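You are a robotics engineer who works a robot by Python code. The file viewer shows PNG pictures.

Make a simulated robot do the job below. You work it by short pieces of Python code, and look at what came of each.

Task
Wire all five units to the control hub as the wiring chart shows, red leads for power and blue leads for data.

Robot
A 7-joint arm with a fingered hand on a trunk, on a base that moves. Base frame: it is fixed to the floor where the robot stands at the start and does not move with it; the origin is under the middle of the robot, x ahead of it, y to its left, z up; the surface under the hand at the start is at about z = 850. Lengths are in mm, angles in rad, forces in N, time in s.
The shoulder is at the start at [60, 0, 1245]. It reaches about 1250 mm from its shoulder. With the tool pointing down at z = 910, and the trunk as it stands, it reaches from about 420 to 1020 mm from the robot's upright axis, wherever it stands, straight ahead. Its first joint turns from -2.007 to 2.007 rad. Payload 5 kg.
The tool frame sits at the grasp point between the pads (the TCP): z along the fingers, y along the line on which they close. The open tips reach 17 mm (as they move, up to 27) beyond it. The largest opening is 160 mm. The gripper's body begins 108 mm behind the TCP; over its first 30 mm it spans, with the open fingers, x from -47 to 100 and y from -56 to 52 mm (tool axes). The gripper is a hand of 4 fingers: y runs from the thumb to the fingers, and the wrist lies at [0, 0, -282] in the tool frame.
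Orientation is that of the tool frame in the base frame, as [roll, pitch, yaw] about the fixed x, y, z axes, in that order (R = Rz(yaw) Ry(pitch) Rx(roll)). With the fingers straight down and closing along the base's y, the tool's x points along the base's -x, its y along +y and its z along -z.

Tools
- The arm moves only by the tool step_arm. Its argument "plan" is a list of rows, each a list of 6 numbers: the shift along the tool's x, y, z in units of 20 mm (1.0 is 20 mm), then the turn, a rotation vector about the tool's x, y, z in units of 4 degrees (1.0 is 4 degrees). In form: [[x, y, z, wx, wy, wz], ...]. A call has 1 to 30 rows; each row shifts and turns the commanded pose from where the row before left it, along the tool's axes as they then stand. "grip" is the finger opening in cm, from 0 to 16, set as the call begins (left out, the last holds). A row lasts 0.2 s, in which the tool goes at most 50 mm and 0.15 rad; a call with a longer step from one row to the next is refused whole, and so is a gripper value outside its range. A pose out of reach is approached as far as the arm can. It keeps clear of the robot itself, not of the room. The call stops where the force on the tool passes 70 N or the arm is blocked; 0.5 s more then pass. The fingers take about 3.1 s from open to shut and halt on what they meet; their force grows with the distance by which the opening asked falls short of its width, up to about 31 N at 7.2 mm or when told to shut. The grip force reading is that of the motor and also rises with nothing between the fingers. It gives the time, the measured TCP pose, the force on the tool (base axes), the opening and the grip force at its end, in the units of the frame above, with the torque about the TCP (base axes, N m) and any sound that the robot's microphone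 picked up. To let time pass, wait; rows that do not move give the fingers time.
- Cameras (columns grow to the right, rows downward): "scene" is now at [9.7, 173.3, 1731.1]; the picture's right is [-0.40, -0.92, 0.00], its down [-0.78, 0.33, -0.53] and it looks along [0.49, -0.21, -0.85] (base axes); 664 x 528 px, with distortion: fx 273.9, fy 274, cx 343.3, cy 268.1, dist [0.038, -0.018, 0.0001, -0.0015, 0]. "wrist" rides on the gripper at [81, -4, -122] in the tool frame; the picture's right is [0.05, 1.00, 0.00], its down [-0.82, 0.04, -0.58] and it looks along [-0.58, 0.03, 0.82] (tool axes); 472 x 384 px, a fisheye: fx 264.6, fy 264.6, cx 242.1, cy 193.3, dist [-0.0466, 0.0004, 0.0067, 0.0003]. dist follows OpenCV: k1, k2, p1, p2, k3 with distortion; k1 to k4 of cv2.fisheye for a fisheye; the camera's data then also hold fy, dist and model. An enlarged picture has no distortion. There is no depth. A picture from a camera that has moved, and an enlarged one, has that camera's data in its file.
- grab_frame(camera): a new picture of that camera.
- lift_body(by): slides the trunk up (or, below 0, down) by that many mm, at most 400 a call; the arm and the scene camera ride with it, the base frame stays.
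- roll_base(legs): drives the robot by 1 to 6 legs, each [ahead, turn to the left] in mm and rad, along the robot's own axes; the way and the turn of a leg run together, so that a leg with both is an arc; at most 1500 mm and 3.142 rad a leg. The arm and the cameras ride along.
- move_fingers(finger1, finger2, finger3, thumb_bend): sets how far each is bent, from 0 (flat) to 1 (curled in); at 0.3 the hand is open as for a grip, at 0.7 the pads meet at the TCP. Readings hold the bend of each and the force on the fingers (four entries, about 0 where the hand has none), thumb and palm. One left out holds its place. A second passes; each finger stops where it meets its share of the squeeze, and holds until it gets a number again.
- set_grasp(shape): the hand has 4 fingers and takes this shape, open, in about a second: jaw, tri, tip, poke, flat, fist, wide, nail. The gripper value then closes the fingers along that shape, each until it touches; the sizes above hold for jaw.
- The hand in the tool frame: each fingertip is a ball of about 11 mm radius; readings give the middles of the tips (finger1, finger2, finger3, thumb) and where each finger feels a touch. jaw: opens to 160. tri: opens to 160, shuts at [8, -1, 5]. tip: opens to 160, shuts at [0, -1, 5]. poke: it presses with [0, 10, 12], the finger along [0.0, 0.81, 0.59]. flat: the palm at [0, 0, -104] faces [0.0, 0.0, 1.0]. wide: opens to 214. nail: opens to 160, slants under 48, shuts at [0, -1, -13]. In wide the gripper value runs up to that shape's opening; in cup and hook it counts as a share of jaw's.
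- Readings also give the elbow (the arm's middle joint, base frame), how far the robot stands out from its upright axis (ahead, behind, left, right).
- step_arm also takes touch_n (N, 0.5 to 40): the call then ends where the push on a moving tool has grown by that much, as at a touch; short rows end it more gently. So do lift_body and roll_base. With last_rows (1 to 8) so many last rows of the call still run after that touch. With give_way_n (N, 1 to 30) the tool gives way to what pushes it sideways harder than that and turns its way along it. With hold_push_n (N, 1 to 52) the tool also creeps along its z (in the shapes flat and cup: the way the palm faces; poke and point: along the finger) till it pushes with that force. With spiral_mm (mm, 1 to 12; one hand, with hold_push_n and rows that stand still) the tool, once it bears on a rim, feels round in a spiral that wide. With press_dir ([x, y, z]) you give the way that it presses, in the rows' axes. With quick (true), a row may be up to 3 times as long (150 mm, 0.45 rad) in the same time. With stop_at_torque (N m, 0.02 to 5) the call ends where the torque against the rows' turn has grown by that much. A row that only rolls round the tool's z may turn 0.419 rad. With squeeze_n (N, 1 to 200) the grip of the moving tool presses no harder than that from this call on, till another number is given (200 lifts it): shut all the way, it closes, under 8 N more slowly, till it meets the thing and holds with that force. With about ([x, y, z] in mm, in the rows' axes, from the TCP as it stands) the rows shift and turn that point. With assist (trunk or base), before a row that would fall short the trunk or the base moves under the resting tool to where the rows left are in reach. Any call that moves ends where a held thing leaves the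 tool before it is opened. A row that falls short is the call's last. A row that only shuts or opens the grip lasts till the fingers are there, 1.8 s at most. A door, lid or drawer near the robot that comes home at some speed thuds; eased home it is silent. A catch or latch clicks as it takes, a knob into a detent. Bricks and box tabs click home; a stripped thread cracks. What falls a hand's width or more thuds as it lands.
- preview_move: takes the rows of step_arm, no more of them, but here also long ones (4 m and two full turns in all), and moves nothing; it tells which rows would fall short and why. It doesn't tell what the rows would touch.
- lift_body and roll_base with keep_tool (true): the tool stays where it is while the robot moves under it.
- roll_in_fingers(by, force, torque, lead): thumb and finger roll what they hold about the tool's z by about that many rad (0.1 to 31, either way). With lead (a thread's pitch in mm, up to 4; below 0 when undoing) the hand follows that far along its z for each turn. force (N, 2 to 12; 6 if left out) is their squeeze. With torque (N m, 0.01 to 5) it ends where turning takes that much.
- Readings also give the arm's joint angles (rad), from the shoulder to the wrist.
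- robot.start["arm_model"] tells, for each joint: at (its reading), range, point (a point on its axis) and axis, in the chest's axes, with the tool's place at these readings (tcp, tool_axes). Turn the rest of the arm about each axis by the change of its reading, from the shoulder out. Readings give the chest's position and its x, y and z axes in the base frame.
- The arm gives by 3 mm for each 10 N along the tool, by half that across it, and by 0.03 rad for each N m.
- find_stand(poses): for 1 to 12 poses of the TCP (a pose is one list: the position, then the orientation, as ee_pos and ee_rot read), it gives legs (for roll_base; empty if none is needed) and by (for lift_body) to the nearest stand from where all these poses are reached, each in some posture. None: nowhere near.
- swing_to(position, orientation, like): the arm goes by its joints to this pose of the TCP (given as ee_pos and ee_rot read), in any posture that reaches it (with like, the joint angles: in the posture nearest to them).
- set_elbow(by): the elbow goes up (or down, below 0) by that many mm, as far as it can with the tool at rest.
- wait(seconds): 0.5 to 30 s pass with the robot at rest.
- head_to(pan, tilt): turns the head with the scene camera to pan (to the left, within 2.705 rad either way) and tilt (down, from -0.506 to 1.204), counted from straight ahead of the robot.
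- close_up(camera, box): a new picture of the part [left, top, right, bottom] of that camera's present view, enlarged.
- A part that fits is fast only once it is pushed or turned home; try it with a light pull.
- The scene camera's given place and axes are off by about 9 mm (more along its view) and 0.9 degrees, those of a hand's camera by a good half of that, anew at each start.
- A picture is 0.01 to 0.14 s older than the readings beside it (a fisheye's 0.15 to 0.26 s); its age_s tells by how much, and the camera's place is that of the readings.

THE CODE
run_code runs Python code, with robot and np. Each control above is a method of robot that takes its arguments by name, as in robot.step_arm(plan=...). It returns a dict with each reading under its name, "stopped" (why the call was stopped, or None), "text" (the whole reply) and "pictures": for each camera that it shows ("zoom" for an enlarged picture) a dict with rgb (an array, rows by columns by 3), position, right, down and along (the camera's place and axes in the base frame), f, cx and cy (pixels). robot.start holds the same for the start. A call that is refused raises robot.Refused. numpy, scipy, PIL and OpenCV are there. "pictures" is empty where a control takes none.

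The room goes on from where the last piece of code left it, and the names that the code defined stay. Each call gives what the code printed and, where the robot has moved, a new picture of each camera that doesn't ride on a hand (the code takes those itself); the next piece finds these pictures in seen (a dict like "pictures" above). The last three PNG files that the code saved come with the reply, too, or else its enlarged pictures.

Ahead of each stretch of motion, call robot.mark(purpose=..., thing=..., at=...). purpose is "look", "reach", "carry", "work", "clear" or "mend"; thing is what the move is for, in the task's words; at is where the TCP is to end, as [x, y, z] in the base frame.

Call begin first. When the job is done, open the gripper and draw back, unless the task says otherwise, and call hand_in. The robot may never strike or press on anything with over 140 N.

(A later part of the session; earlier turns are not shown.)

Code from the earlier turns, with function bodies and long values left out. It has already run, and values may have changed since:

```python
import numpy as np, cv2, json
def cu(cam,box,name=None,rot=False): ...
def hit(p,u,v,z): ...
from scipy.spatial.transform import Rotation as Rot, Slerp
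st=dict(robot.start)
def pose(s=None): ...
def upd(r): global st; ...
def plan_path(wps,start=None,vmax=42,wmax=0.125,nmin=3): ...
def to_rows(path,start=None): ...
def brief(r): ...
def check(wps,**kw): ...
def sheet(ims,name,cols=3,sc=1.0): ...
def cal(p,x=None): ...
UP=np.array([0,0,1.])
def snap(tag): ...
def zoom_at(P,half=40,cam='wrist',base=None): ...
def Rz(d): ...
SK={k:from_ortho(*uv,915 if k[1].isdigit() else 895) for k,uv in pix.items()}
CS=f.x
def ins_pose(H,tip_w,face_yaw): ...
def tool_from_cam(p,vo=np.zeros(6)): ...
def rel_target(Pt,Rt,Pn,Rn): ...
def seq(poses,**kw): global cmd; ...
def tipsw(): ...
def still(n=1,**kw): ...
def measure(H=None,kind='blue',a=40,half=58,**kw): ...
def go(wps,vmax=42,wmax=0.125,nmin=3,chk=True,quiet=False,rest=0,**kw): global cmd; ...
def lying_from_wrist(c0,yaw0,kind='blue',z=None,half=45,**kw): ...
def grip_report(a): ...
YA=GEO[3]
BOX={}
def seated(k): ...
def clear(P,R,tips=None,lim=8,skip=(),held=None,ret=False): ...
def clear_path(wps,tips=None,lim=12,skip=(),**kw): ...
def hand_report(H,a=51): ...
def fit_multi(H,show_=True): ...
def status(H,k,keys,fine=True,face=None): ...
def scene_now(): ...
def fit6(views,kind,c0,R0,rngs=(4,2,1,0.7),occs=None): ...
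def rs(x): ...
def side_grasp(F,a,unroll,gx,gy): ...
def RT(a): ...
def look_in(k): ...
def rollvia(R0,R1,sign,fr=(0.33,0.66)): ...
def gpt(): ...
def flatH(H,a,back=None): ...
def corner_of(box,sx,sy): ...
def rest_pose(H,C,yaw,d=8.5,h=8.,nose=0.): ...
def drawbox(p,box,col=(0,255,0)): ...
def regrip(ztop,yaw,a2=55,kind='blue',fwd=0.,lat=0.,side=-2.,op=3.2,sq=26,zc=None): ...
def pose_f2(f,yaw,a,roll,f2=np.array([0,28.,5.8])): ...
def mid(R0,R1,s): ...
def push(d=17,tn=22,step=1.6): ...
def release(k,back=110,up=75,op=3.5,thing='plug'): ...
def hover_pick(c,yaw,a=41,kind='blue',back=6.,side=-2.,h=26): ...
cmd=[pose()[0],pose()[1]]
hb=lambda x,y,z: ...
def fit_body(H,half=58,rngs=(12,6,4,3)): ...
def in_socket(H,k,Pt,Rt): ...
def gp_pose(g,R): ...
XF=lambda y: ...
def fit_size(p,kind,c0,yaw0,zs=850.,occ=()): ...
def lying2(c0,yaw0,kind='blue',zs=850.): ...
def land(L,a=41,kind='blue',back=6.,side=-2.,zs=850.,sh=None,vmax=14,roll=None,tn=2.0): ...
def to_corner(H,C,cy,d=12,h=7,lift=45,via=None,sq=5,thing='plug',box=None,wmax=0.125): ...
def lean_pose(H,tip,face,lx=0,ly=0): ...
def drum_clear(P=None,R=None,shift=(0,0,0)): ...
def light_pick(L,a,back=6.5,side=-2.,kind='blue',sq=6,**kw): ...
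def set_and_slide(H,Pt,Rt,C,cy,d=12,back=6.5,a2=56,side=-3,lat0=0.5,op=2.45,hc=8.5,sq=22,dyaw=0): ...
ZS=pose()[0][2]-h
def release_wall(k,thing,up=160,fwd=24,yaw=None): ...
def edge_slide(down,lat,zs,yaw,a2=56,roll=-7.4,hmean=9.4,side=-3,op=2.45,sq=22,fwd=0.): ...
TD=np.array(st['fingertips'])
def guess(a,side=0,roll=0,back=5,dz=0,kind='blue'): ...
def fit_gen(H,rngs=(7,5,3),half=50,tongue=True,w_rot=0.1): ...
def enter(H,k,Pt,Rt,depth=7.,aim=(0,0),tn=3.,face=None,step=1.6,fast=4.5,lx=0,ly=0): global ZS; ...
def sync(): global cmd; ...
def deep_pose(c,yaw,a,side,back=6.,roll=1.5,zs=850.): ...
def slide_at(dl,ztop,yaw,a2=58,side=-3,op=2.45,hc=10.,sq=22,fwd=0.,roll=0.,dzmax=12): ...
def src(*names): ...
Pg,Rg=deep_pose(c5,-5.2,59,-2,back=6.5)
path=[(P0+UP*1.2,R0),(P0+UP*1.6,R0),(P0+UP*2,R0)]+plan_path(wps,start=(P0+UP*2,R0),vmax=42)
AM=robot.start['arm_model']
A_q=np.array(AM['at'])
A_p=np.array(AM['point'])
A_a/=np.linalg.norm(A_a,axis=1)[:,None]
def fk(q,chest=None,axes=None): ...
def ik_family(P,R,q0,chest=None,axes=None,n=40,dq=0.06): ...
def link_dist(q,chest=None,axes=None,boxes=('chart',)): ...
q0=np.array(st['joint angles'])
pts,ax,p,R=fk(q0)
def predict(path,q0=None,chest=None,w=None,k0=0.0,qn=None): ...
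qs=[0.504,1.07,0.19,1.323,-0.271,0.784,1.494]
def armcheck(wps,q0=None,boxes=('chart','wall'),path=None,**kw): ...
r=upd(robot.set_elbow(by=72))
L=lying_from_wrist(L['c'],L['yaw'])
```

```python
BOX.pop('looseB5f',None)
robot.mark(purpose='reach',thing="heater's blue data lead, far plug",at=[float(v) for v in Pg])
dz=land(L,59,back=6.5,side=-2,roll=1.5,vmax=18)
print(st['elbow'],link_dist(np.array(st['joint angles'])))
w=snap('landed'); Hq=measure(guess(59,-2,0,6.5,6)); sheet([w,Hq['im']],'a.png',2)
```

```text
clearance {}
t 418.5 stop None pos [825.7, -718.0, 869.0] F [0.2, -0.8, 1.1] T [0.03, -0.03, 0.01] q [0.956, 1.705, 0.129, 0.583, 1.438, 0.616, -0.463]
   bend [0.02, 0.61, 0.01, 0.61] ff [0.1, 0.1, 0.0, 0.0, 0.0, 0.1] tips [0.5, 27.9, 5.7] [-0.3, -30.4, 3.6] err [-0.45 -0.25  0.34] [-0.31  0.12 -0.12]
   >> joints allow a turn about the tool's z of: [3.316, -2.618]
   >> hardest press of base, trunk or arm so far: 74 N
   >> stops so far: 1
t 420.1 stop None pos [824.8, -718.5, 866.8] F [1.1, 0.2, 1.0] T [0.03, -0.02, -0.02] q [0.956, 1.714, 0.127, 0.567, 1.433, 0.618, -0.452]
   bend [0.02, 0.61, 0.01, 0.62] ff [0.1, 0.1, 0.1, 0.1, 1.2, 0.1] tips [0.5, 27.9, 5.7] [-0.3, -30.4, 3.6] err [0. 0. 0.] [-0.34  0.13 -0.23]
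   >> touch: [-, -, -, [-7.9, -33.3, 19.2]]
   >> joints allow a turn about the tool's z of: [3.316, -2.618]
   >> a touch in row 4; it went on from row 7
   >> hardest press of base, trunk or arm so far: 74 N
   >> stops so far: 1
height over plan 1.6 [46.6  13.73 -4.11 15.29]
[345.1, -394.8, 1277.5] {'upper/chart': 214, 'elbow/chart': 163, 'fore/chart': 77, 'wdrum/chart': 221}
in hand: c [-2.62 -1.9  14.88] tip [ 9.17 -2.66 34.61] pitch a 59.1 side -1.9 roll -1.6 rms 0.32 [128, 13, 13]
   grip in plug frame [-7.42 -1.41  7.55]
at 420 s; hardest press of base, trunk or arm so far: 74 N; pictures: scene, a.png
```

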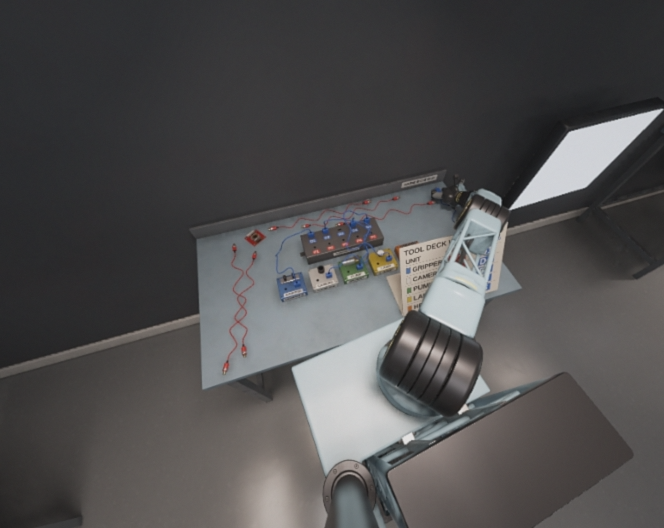

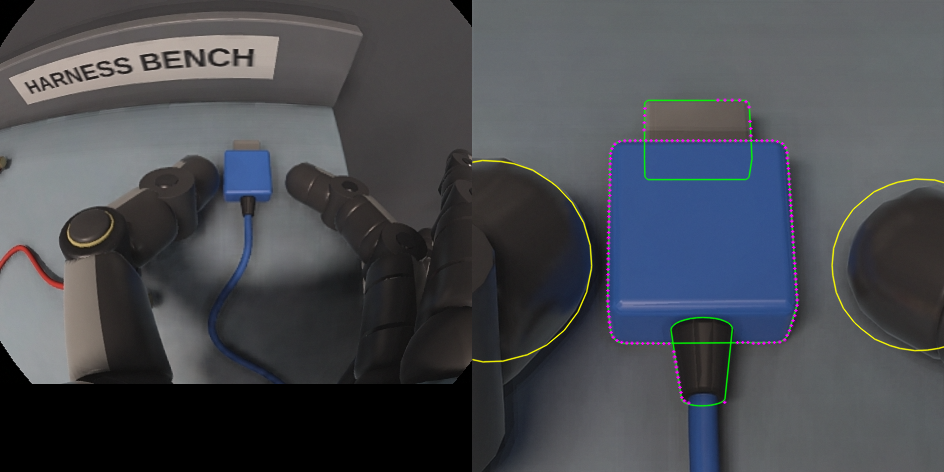

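```python
r=still(1,grip=0,squeeze_n=9); grip_report(59); print((tipsw()-[0,0,850])[:,2],r['opening'])
H=hand_report(Hq); sheet([snap('closed'),H['im']],'a.png',2)
```

```text
t 420.8 stop None pos [825.0, -718.1, 867.1] F [0.04, 0.31, 1.79] T [0.07, -0.01, 0.02] q [0.956, 1.714, 0.127, 0.569, 1.433, 0.618, -0.452]
   bend [0.03, 0.64, 0.01, 0.65] ff [0.1, 0.6, 0.0, 0.1, 2.6, 0.0] tips [0.3, 23.1, 5.2] [0.1, -24.5, 5.2] err [0.2 0.4 0.3] [-0.28  0.18 -0.13]
   >> touch: [-, [0.1, 13.9, 6.3], -, [-5.6, -24.3, 15.9]]
   >> joints allow a turn about the tool's z of: [3.316, -2.618]
   >> hardest press of base, trunk or arm so far: 74 N
   >> stops so far: 1
contacts/tilt [([0.1, 13.9, 6.3], 3.4), ([-5.6, -24.3, 15.9], 59.2)] forces 0.6 2.6 span 47.6
[46.17 14.18 -3.91 15.01] 23.8
in hand: c [-2.62 -0.84 14.9 ] tip [ 8.67 -1.79 34.92] pitch a 60.6 side -2.4 roll -1.9 rms 0.53 [91, 19, 16]
   grip in plug frame [-7.1  -0.89  7.2 ]
   balls in plug frame [ -8.   -23.86   6.52] [-6.13 23.68  7.93]
at 421 s; hardest press of base, trunk or arm so far: 74 N; pictures: scene, a.png
```

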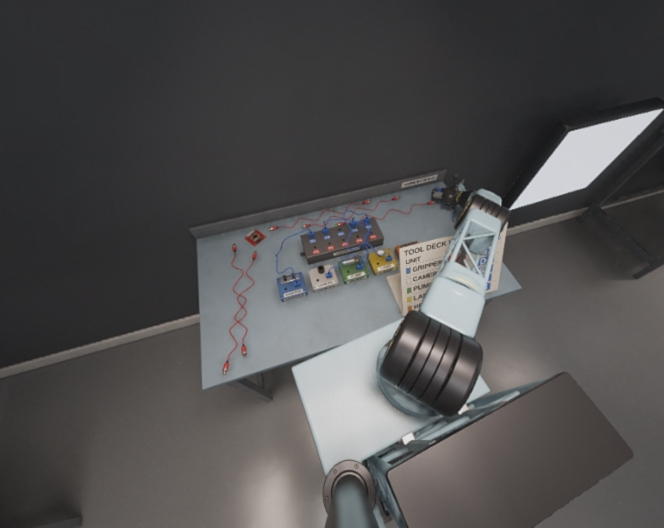

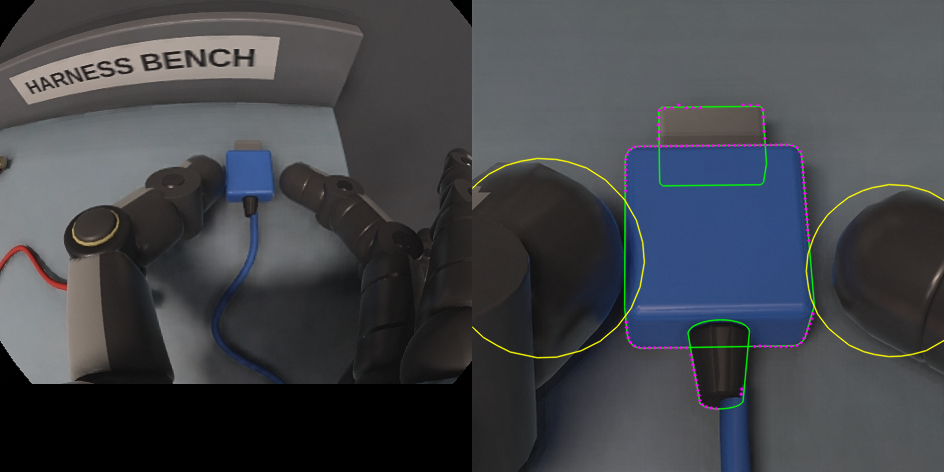

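```python
r=still(1); grip_report(59); print((tipsw()-[0,0,850])[:,2],r['opening'])
H=hand_report(H); sheet([snap('closed'),H['im']],'a.png',2)
```

```text
t 421.5 stop None pos [824.9, -718.4, 866.9] F [0.19, 0.23, 1.25] T [0.0, -0.02, 0.0] q [0.956, 1.714, 0.127, 0.569, 1.433, 0.618, -0.454]
   bend [0.11, 0.64, 0.09, 0.65] ff [0.0, 3.3, 0.0, 0.0, 3.9, 0.0] tips [0.3, 23.1, 5.2] [0.0, -22.8, 4.2] err [0.1 0.1 0.1] [-0.26  0.11 -0.02]
   >> touch: [-, [0.1, 13.2, 5.7], -, [-0.9, -13.3, 6.5]]
   >> joints allow a turn about the tool's z of: [3.316, -2.618]
   >> hardest press of base, trunk or arm so far: 74 N
   >> stops so far: 1
contacts/tilt [([0.1, 13.2, 5.7], 1.3), ([-0.9, -13.3, 6.5], 12.7)] forces 3.3 3.9 span 45.9
[42.85 13.98 -7.97 15.22] 23.7
in hand: c [-2.82  1.03 14.34] tip [ 8.74 -0.29 34.18] pitch a 59.8 side -3.3 roll -1.0 rms 0.35 [84, 13, 13]
   grip in plug frame [-6.82  0.35  7.43]
   balls in plug frame [ -7.59 -21.79   6.92] [-5.95 24.08  7.98]
at 422 s; hardest press of base, trunk or arm so far: 74 N; pictures: scene, a.png
```

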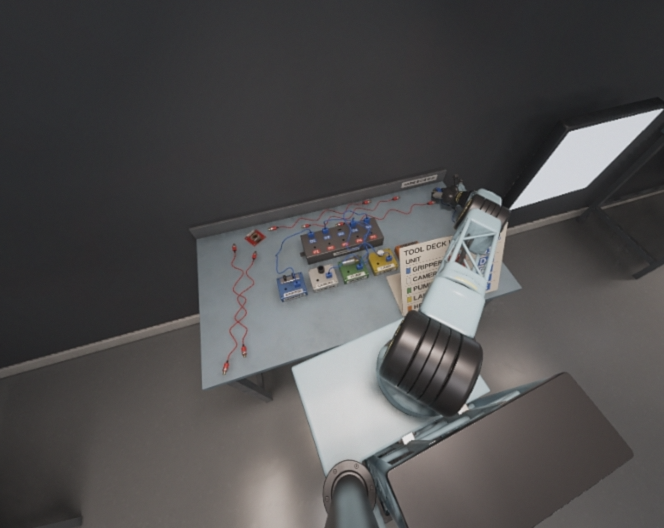

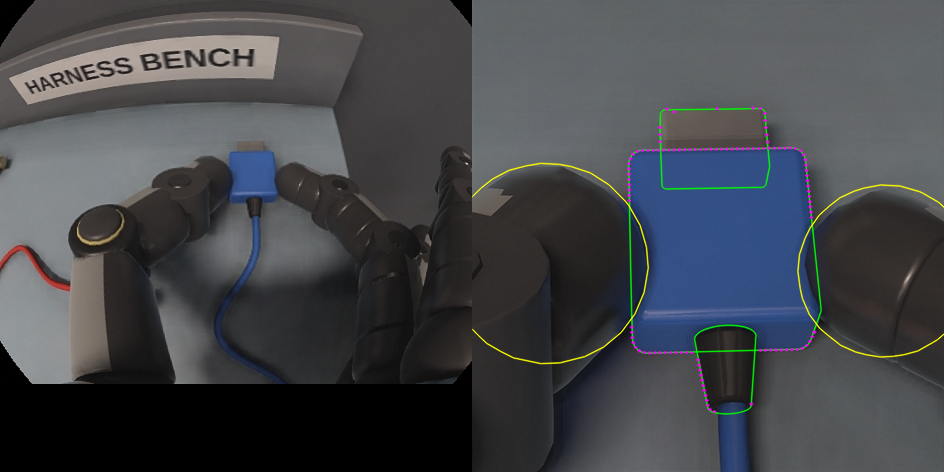

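```python
sync(); P0=cmd[0].copy(); R0=cmd[1]
Pd,Rd=ins_pose(H,SK['D3']+14*UP,YA)
Ra=mid(R0,Rd,0.08)
wA=[(P0+[6,2,90],R0),(np.array([862,-690,1130.]),mid(R0,Rd,0.03)),(np.array([876,-630,1262.]),Ra)]
wB=[(np.array([870,-470,1240.]),mid(R0,Rd,0.25)),(np.array([828,-270,1130.]),mid(R0,Rd,0.6)),(Pd+[8,-14,52],mid(R0,Rd,0.93)),(Pd,Rd)]
print(check(wA,vmax=36),check(wA+wB,vmax=36)); print(clear_path(wA+wB,TD,lim=25,vmax=36))
qq=armcheck(wA+wB,vmax=36)
for q_ in qq[:6]: print(q_.round(2),link_dist(q_))
```

```text
every row is in reach every row is in reach
{'f2/table': (18.9, '1/31'), 'f3/table': (17.9, '1/31'), 'thumb/table': (19.4, '1/31'), 'f2/plugD4': (17.5, '31/31'), 'wrist/wall': (20.3, '31/31'), 'f1/plugD4': (19.0, '31/31'), 'f3/plugD4': (22.2, '31/31'), 'thumb/plugD2': (14.6, '31/31'), 'f1/plugD5': (24.2, '31/31')}
arm axis distances {'fore/chart': (89, '1/31'), 'wdrum/wall': (64, '31/31'), 'fore/wall': (76, '31/31')} end q [-0.11  1.39 -0.57  0.99  0.49  1.43  1.32] elbow [ 557.   32. 1447.]
[ 0.96  1.67  0.13  0.62  1.44  0.61 -0.47] {'upper/chart': 233, 'elbow/chart': 182, 'fore/chart': 89, 'wdrum/chart': 214}
[ 0.97  1.6   0.15  0.71  1.45  0.6  -0.5 ] {'upper/chart': 266, 'elbow/chart': 218, 'fore/chart': 112, 'wdrum/chart': 201}
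[ 0.97  1.52  0.16  0.79  1.46  0.59 -0.51] {'upper/chart': 301, 'elbow/chart': 255, 'fore/chart': 136, 'wdrum/chart': 188}
[ 0.97  1.45  0.15  0.86  1.46  0.58 -0.5 ] {'upper/chart': 334, 'elbow/chart': 290, 'fore/chart': 162, 'wdrum/chart': 184}
[ 0.96  1.39  0.15  0.92  1.45  0.56 -0.47] {'upper/chart': 364, 'elbow/chart': 321, 'fore/chart': 190, 'wdrum/chart': 189}
[ 0.94  1.33  0.13  0.96  1.44  0.56 -0.43] {'upper/chart': 388, 'elbow/chart': 351, 'fore/chart': 218, 'wdrum/chart': 200}
at 422 s; hardest press of base, trunk or arm so far: 74 N; pictures: scene
```

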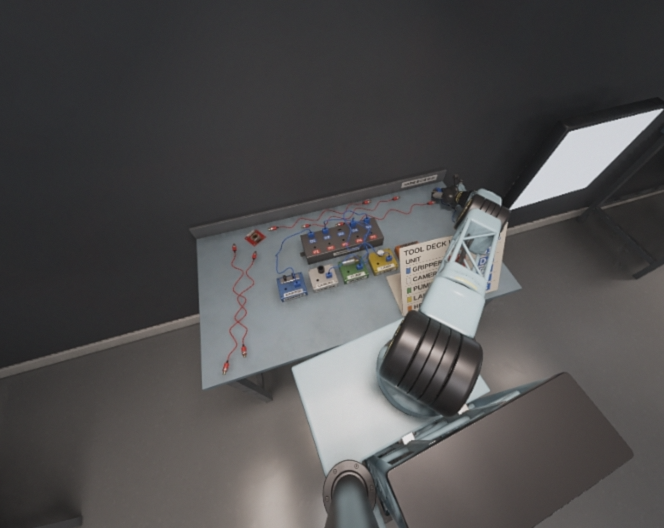

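```python
robot.mark(purpose='carry',thing="heater's blue data lead, plug for hub socket D3",at=[float(v) for v in ins_pose(H,SK['D3']-10*UP,YA)[0]])
r=go(wA,vmax=34,squeeze_n=11); grip_report(59)
w=snap('apex'); Hn=hand_report(H); z1=cu('scene',[380,170,530,289]); sheet([w,Hn['im'],z1],'a.png',3)
```

```text
t 424.8 stop None pos [875.9, -631.6, 1261.3] F [0.1, 0.2, -0.2] T [0.0, -0.02, 0.03] q [0.775, 0.962, -0.028, 1.168, 1.216, 0.562, 0.009]
   bend [0.24, 0.64, 0.16, 0.65] ff [0.0, 4.6, 0.0, 0.0, 4.6, 0.0] tips [0.1, 21.7, 5.8] [0.0, -22.8, 4.2] err [-0.1 -1.6 -0.7] [ 0.23 -0.17 -0.17]
   >> touch: [-, [0.4, 14.1, 6.0], -, [-0.1, -11.9, 4.3]]
   >> joints allow a turn about the tool's z of: [2.967, -4.363]
   >> hardest press of base, trunk or arm so far: 74 N
   >> stops so far: 1
contacts/tilt [([0.4, 14.1, 6.0], -2.0), ([-0.1, -11.9, 4.3], 1.9)] forces 4.6 4.6 span 44.5
in hand: c [-2.26  0.85 14.99] tip [10.07 -0.33 34.37] pitch a 57.6 side -3.0 roll -1.2 rms 0.36 [81, 21, 25]
   grip in plug frame [-7.15  0.82  7.32]
   balls in plug frame [ -7.55 -20.62   6.49] [-6.66 23.86  8.19]
at 425 s; hardest press of base, trunk or arm so far: 74 N; pictures: scene, a.png
```

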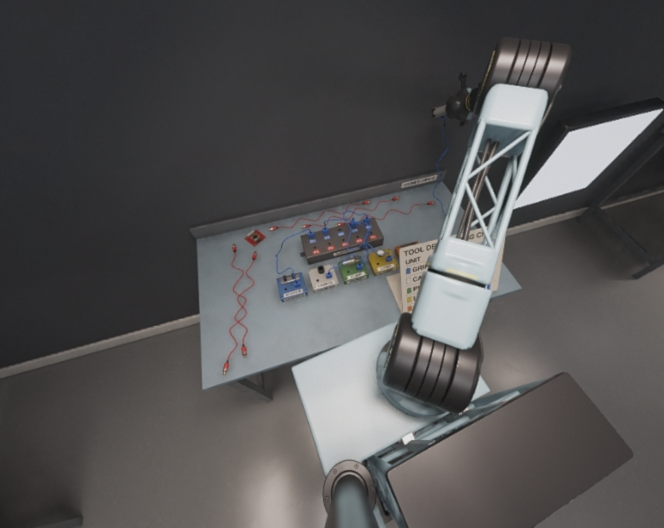

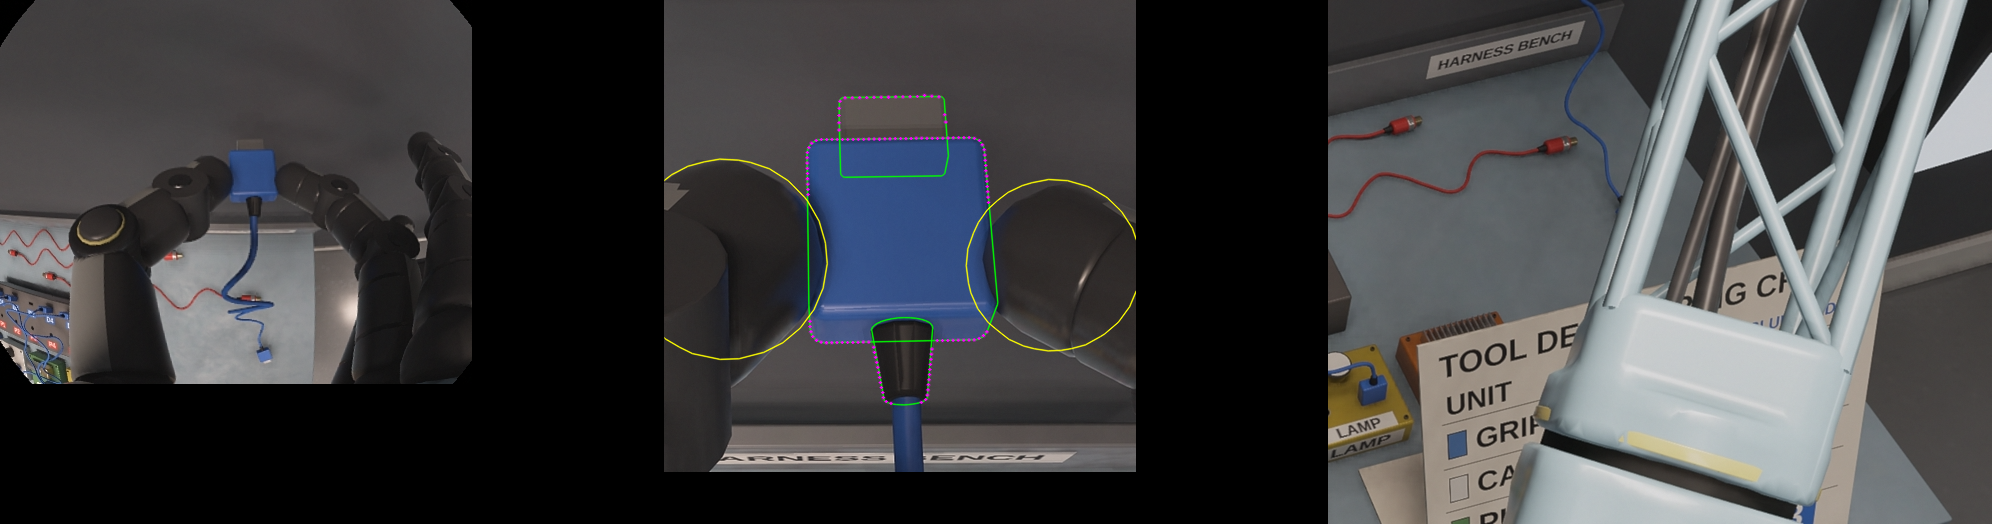

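```python
w=snap('apex2'); print(hit(cal(w),264,356,856)); zz=cu('wrist',[232,320,296,384]); sheet([w,zz],'a.png',2)
H=Hn
Pd,Rd=ins_pose(H,SK['D3']+14*UP,YA); print(clear(Pd,Rd,TD,lim=25),clear(*ins_pose(H,SK['D3']-10*UP,YA),TD,lim=15))
```

```text
[ 644.17 -652.03  856.  ]
{'f1/hub': 24.0, 'wrist/wall': 10.8, 'f1/plugD4': 18.5, 'f2/plugD4': 17.4, 'f3/plugD4': 22.9, 'thumb/plugD2': 15.3, 'f1/plugD5': 23.5} {'f1/hub': 1.8, 'f2/hub': 9.5, 'thumb/hub': 6.9, 'wrist/wall': 10.8, 'f2/plugD4': 7.6, 'f3/plugD4': 7.1, 'thumb/plugD2': 8.0}
at 425 s; hardest press of base, trunk or arm so far: 74 N; pictures: a.png
```

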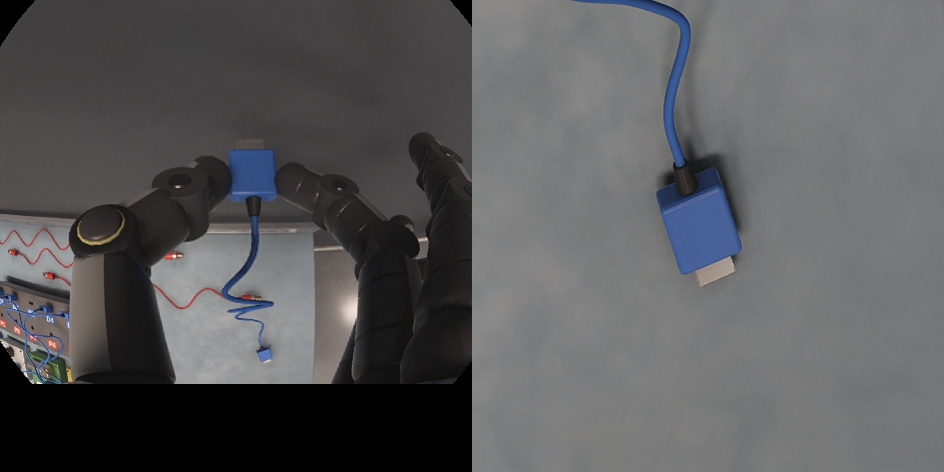

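```python
Pd,Rd=lean_pose(H,SK['D3']+14*UP,YA,lx=-1.5)
wB=[(np.array([870,-470,1240.]),mid(R0,Rd,0.25)),(np.array([828,-270,1130.]),mid(R0,Rd,0.6)),(Pd+[10,-14,52],mid(R0,Rd,0.92)),(Pd,Rd)]
print(clear_path(wB,TD,lim=20,vmax=34)); qq=armcheck(wB,vmax=34)
r=go(wB,vmax=34,rest=2,squeeze_n=18); grip_report(59)
H,Pt,Rt=status(H,'D3',['D3'])
```

```text
{'wrist/wall': (18.0, '21/21'), 'f1/plugD4': (18.1, '21/21'), 'f2/plugD4': (17.4, '21/21'), 'thumb/plugD2': (15.2, '21/21')}
arm axis distances {'wdrum/wall': (62, '21/21'), 'fore/wall': (73, '21/21')} end q [-0.1   1.39 -0.56  0.98  0.49  1.45  1.32] elbow [ 557.   26. 1446.]
t 430.1 stop None pos [773.3, -120.2, 960.6] F [0.18, -0.13, 0.09] T [-0.01, 0.0, 0.0] q [-0.098, 1.384, -0.548, 0.981, 0.473, 1.438, 1.326]
   bend [0.28, 0.64, 0.18, 0.65] ff [0.0, 7.2, 0.0, 0.0, 7.1, 0.0] tips [0.1, 21.7, 5.8] [0.5, -21.8, 3.5] err [-0.22  0.74  0.69] [ 0.04 -0.02  0.13]
   >> touch: [-, [-0.1, 13.5, 6.0], -, [-0.2, -11.6, 5.2]]
   >> joints allow a turn about the tool's z of: [1.92, -4.887]
   >> hardest press of base, trunk or arm so far: 74 N
   >> stops so far: 1
contacts/tilt [([-0.1, 13.5, 6.0], 3.4), ([-0.2, -11.6, 5.2], 3.2)] forces 7.2 7.1 span 43.5
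in hand: c [-2.52  1.28 15.79] tip [10.74 -0.34 34.52] pitch a 54.7 side -4.0 roll -0.6 rms 0.50 [69, 26, 24]
   grip in plug frame [-7.41  0.96  8.75]
fine: c [-2.52  1.31 15.71] tip [10.72 -0.28 34.45] a 54.8 side -4.0 roll -0.7 med 0.20 grip [-7.3   1.77  8.7 ]
D3 [-0.02 -2.14  0.  ] 0.24 60 2.5 True
TIP-SOCKET (hub axes) [-0.16  2.73 15.15] axis deg [4.19 1.11] face -6.4 true-cmd [-0.31  2.81  1.54]
at 431 s; hardest press of base, trunk or arm so far: 74 N; pictures: scene, a.png
```

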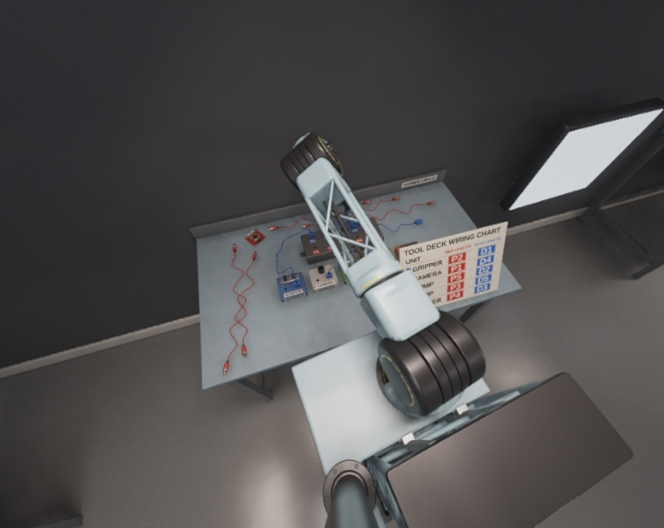

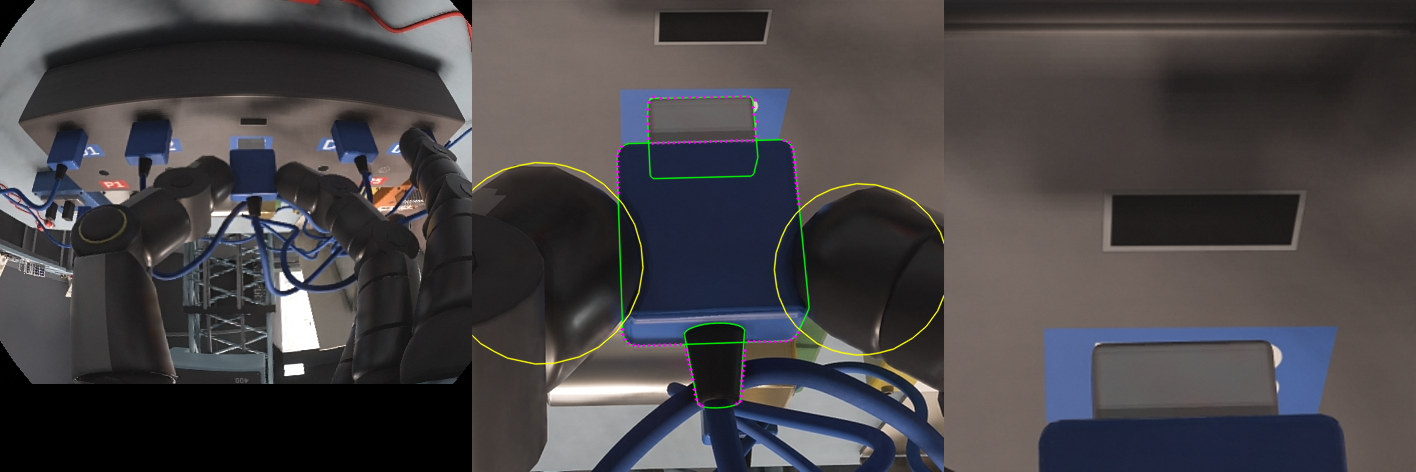

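```python
def enter(H,k,Pt,Rt,depth=7.,aim=(0,0),tn=3.,face=None,step=1.6,fast=4.5,lx=0,ly=0,**kw):
    global ZS
    face=YA+180 if face is None else face
    h=(Pt+Rt@H['tip']-SK[k])[2]; tgt=SK[k]+Rz(YA)@np.array([aim[0],aim[1],0]); h1=min(max(h-1.0,1.0),2.5)
    Pn,Rn=lean_pose(H,tgt+h1*UP,face,lx,ly); P1_,R1_=rel_target(Pt,Rt,Pn,Rn); ZS=P1_[2]-h1+(pose()[0]-cmd[0])[2]
    m=max(1,int(np.ceil((h-h1)/fast))); sl=Slerp([0,1],Rot.from_matrix([cmd[1],R1_])); poses=[]
    for i in range(1,m+1):
        s=min(1,i/max(1,m-1)); p=cmd[0]+(P1_-cmd[0])*[s,s,i/m]; poses.append((p,sl(s).as_matrix()))
    n=int(np.ceil((h1+depth)/step)); r=seq(poses+[(P1_-UP*(h1+depth)*i/n,R1_) for i in range(1,n+1)],touch_n=tn,**kw)
    print('depth about %.1f'%(ZS-r['ee_pos'][2])); return r
print(clear(*lean_pose(H,SK['D3']-5*UP,YA,lx=-3.8),TD,lim=18))
robot.mark(purpose='work',thing="heater's blue data lead, into hub socket D3",at=[float(v) for v in ins_pose(H,SK['D3']-10*UP,YA)[0]])
r=enter(H,'D3',Pt,Rt,aim=(-0.35,0),tn=4.0,face=YA,lx=-3.8,squeeze_n=12); grip_report(60)
w=snap('entered D3'); Hn=fit_gen(H,tongue=False,rngs=(5,3)); Pt,Rt=tool_from_cam(w)
sheet([w,Hn['im'],zoom_at(SK['D3']+3*UP,30,base=cal(w))],'a.png',3)
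```

```text
{'f1/hub': 8.1, 'f2/hub': 15.3, 'thumb/hub': 12.0, 'wrist/wall': 16.1, 'f1/plugD4': 17.9, 'f2/plugD4': 8.6, 'f3/plugD4': 10.7, 'thumb/plugD2': 7.0}
t 433.0 stop stopped in row 9: the force on the tool changed by as much as was asked; the commanded pose now lies on the row's line, as far along as the tool got pos [774.6, -122.7, 943.2] F [0.5, 0.1, 2.4] T [-0.02, 0.02, 0.02] q [-0.101, 1.424, -0.571, 0.944, 0.49, 1.445, 1.335]
   bend [0.27, 0.64, 0.15, 0.65] ff [0.0, 8.8, 0.1, 0.0, 8.9, 0.0] tips [0.1, 21.7, 5.8] [0.5, -21.8, 3.5] err [0. 0. 0.] [ 0.14 -0.14  0.14]
   >> touch: [-, [0.2, 14.1, 6.2], -, [0.3, -12.5, 5.7]]
   >> joints allow a turn about the tool's z of: [1.745, -4.887]
   >> hardest press of base, trunk or arm so far: 74 N
   >> stops so far: 1
   >> stopped in row 9: the force on the tool changed by as much as was asked; the commanded pose now lies on the row's line, as far along as the tool got
depth about 2.2
contacts/tilt [([0.2, 14.1, 6.2], 6.9), ([0.3, -12.5, 5.7], 6.9)] forces 8.8 8.9 span 43.5
gen: c [-2.36  1.51 15.08] tip [10.07  0.05 34.38] a 57.2 side -3.6 roll -1.1 med 0.28 balls [ -7.74 -19.87   6.69] [-6.69 23.61  9.14]
at 433 s; hardest press of base, trunk or arm so far: 74 N; pictures: scene, a.png
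```

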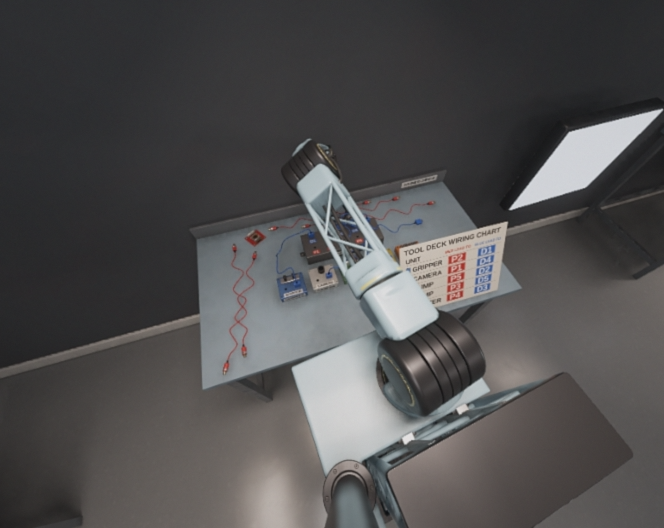

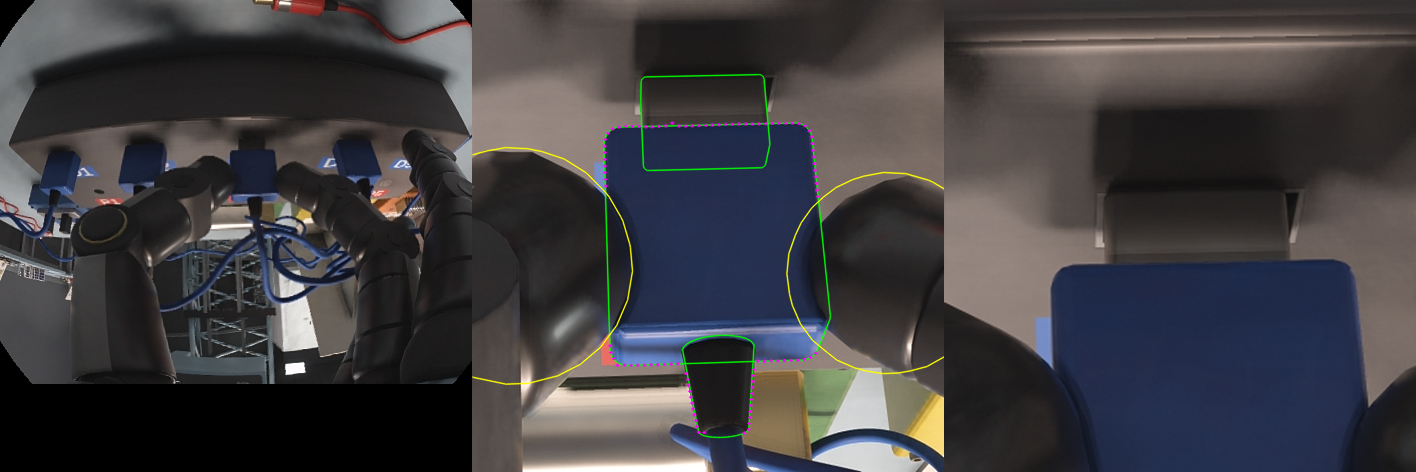

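```python
P0=cmd[0].copy(); R0=cmd[1]; d=hb(-1.05,-0.45,0)
poses=[(P0+UP*1.2+d*0.3,R0),(P0+UP*1.0+d,R0)]+[(P0+d-UP*x,R0) for x in (0.3,1.7,3.1,4.5,5.9)]
r=seq(poses,touch_n=6.0); print('went',P0[2]-r['ee_pos'][2]); grip_report(60)
w=snap('entered D3'); Hn=fit_gen(Hn,tongue=False,rngs=(5,3)); Pt,Rt=tool_from_cam(w)
sheet([w,Hn['im'],zoom_at(SK['D3']+3*UP,30,base=cal(w))],'a.png',3)
```

```text
t 435.2 stop stopped in row 7: the force on the tool changed by as much as was asked; the commanded pose now lies on the row's line, as far along as the tool got pos [773.4, -121.9, 939.5] F [0.2, -0.1, 1.0] T [0.0, 0.02, 0.01] q [-0.101, 1.428, -0.569, 0.946, 0.49, 1.442, 1.335]
   bend [0.27, 0.64, 0.27, 0.65] ff [0.0, 11.3, 0.1, 0.0, 11.4, 0.0] tips [0.1, 21.7, 5.8] [0.0, -21.2, 4.4] err [0. 0. 0.] [ 0.14 -0.14  0.14]
   >> touch: [-, [0.3, 14.8, 6.2], -, [-0.1, -10.8, 4.4]]
   >> joints allow a turn about the tool's z of: [1.745, -4.887]
   >> hardest press of base, trunk or arm so far: 74 N
   >> stops so far: 1
   >> stopped in row 7: the force on the tool changed by as much as was asked; the commanded pose now lies on the row's line, as far along as the tool got
went 3.7000000000000455
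contacts/tilt [([0.3, 14.8, 6.2], 7.6), ([-0.1, -10.8, 4.4], -4.2)] forces 11.3 11.4 span 42.9
gen: c [-2.75  1.73 15.24] tip [ 9.29  0.13 34.77] a 58.4 side -4.0 roll -1.0 med 0.77 balls [ -7.91 -19.6    7.03] [-6.17 23.27  8.44]
at 435 s; hardest press of base, trunk or arm so far: 74 N; pictures: scene, a.png
```

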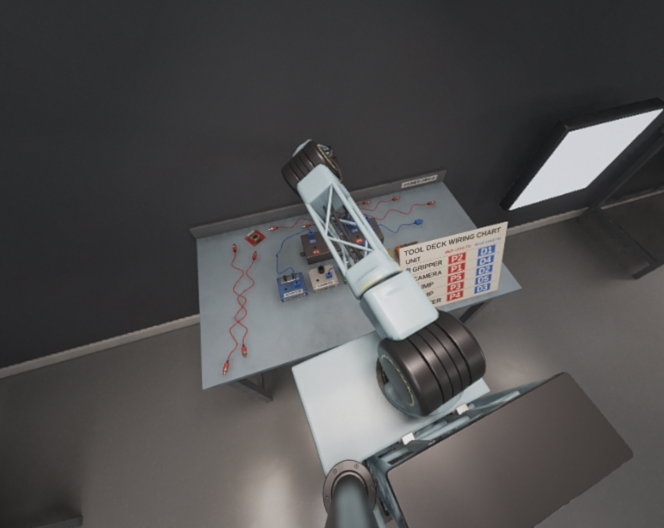

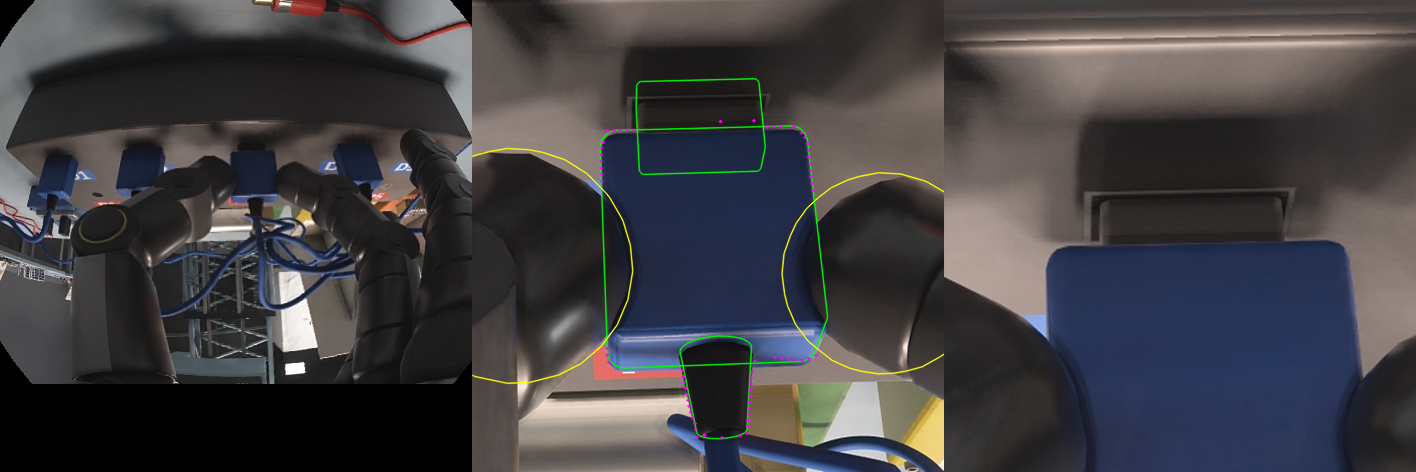

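```python
z0=pose()[0][2]; P0=cmd[0].copy(); R0=cmd[1]
r=seq([(P0-UP*x+hb(-0.4,0,0)*min(1,x/3),R0) for x in np.arange(1.6,10,1.6)],touch_n=11,grip=0,squeeze_n=18); print('went %.1f'%(z0-r['ee_pos'][2])); grip_report(60)
w=snap('pushed D3'); Hn=fit_gen(Hn,tongue=False,rngs=(5,3)); Pt,Rt=tool_from_cam(w)
sheet([w,Hn['im'],zoom_at(SK['D3']+3*UP,30,base=cal(w))],'a.png',3)
```

```text
t 437.0 stop stopped in row 6: the force on the tool changed by as much as was asked; the commanded pose now lies on the row's line, as far along as the tool got pos [772.7, -122.1, 937.1] F [0.3, 0.9, 0.9] T [0.03, 0.02, 0.01] q [-0.099, 1.429, -0.565, 0.948, 0.49, 1.436, 1.335]
   bend [0.27, 0.65, 0.27, 0.65] ff [0.1, 17.1, 0.0, 0.0, 18.4, 0.1] tips [0.1, 21.7, 5.8] [-0.6, -20.3, 3.0] err [0. 0. 0.] [ 0.23 -0.15  0.08]
   >> touch: [-, [-0.9, 15.3, 4.6], -, [0.6, -11.7, 4.2]]
   >> joints allow a turn about the tool's z of: [1.745, -4.887]
   >> hardest press of base, trunk or arm so far: 74 N
   >> stops so far: 1
   >> stopped in row 6: the force on the tool changed by as much as was asked; the commanded pose now lies on the row's line, as far along as the tool got
went 2.4
contacts/tilt [([-0.9, 15.3, 4.6], -9.8), ([0.6, -11.7, 4.2], 7.0)] forces 17.1 18.4 span 42.0
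gen: c [-2.22  1.65 13.65] tip [ 7.29  0.47 34.56] a 65.6 side -2.9 roll -2.5 med 0.46 balls [ -7.21 -19.93   4.49] [-7.89 22.1   6.86]
at 437 s; hardest press of base, trunk or arm so far: 74 N; pictures: scene, a.png
```

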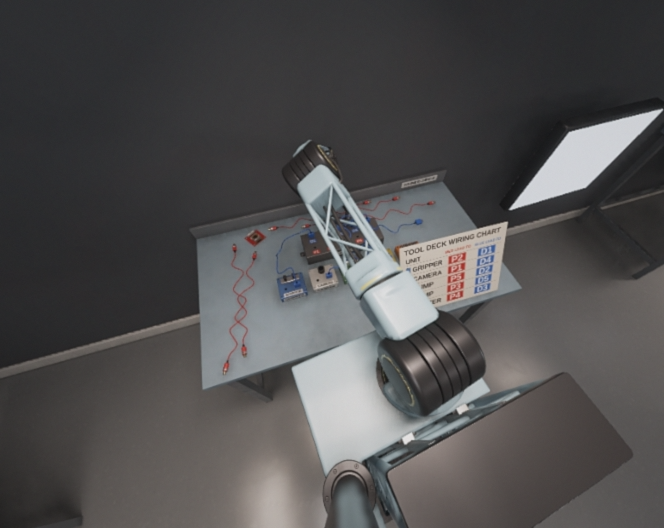

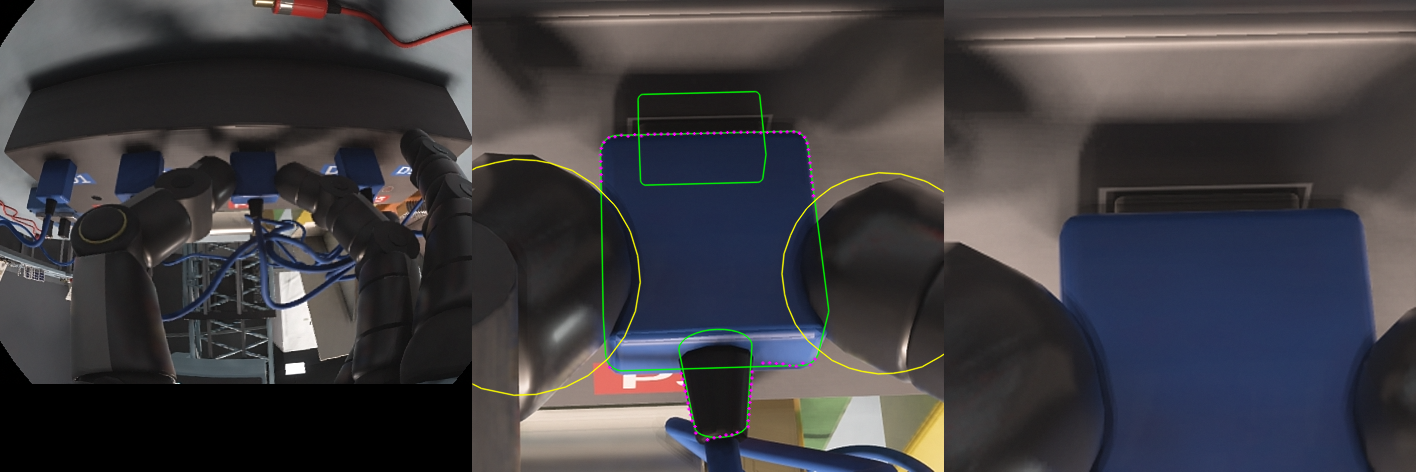

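```python
z0=pose()[0][2]; P0=cmd[0].copy(); R0=cmd[1]
r=seq([(P0-UP*x,R0) for x in np.arange(1.7,15,1.7)],touch_n=23,grip=0,squeeze_n=26); print('went %.1f'%(z0-r['ee_pos'][2])); grip_report(60)
look_in('D3')
```

```text
t 438.8 stop None pos [773.7, -122.2, 932.0] F [0.4, 3.2, 21.5] T [0.04, 0.12, -0.04] q [-0.094, 1.445, -0.562, 0.925, 0.49, 1.442, 1.342]
   bend [0.27, 0.65, 0.27, 0.65] ff [0.1, 25.4, 0.0, 0.0, 28.7, 0.0] tips [0.1, 22.5, 4.5] [-0.6, -20.3, 3.0] err [ 1.  -0.1  8.5] [ 0.14 -0.14  0.14]
   >> touch: [-, [-0.3, 15.1, 5.3], -, [-0.4, -11.9, 3.6]]
   >> joints allow a turn about the tool's z of: [1.745, -4.887]
   >> heard: snap
   >> hardest press of base, trunk or arm so far: 74 N
   >> stops so far: 1
went 5.1
contacts/tilt [([-0.3, 15.1, 5.3], 7.6), ([-0.4, -11.9, 3.6], 0.3)] forces 25.4 28.7 span 42.8
at 439 s; hardest press of base, trunk or arm so far: 74 N; pictures: scene, a.png
```

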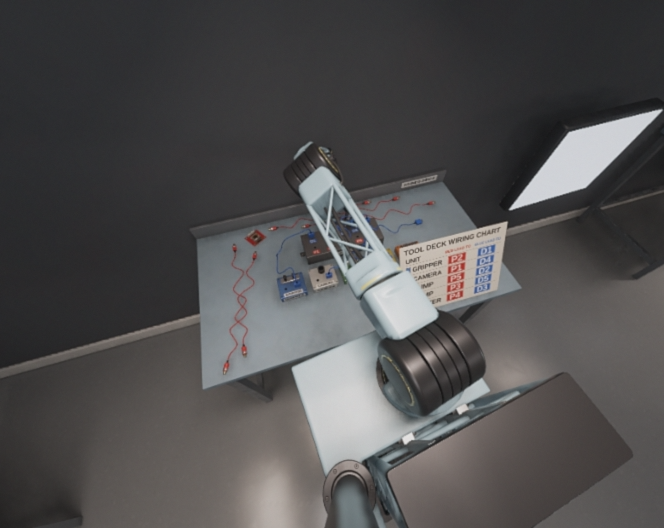

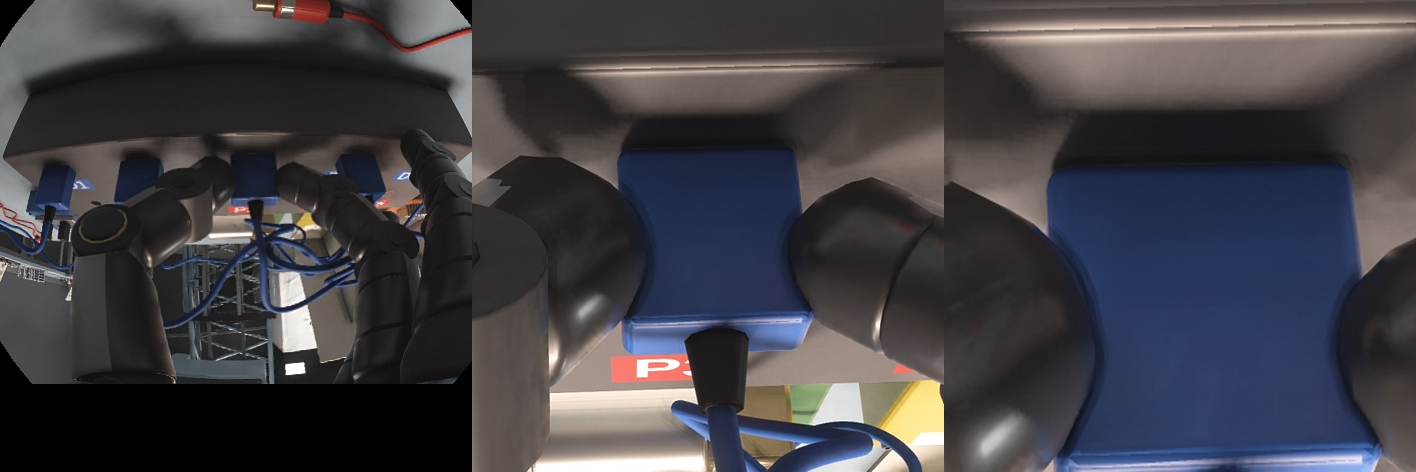

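```python
seated('D3'); S=scene_now(); c=hit(S,419,222,856); print(c)
zz=cal(zoom_at(c,16,'scene',base=S),CS); z1=cu('scene',[330,190,440,277]); z2=cu('wrist',[230,100,472,342])
sheet([zz,z1,z2],'a.png',3)
```

```text
[ 691.21 -514.17  856.  ]
at 439 s; hardest press of base, trunk or arm so far: 74 N; pictures: a.png
```

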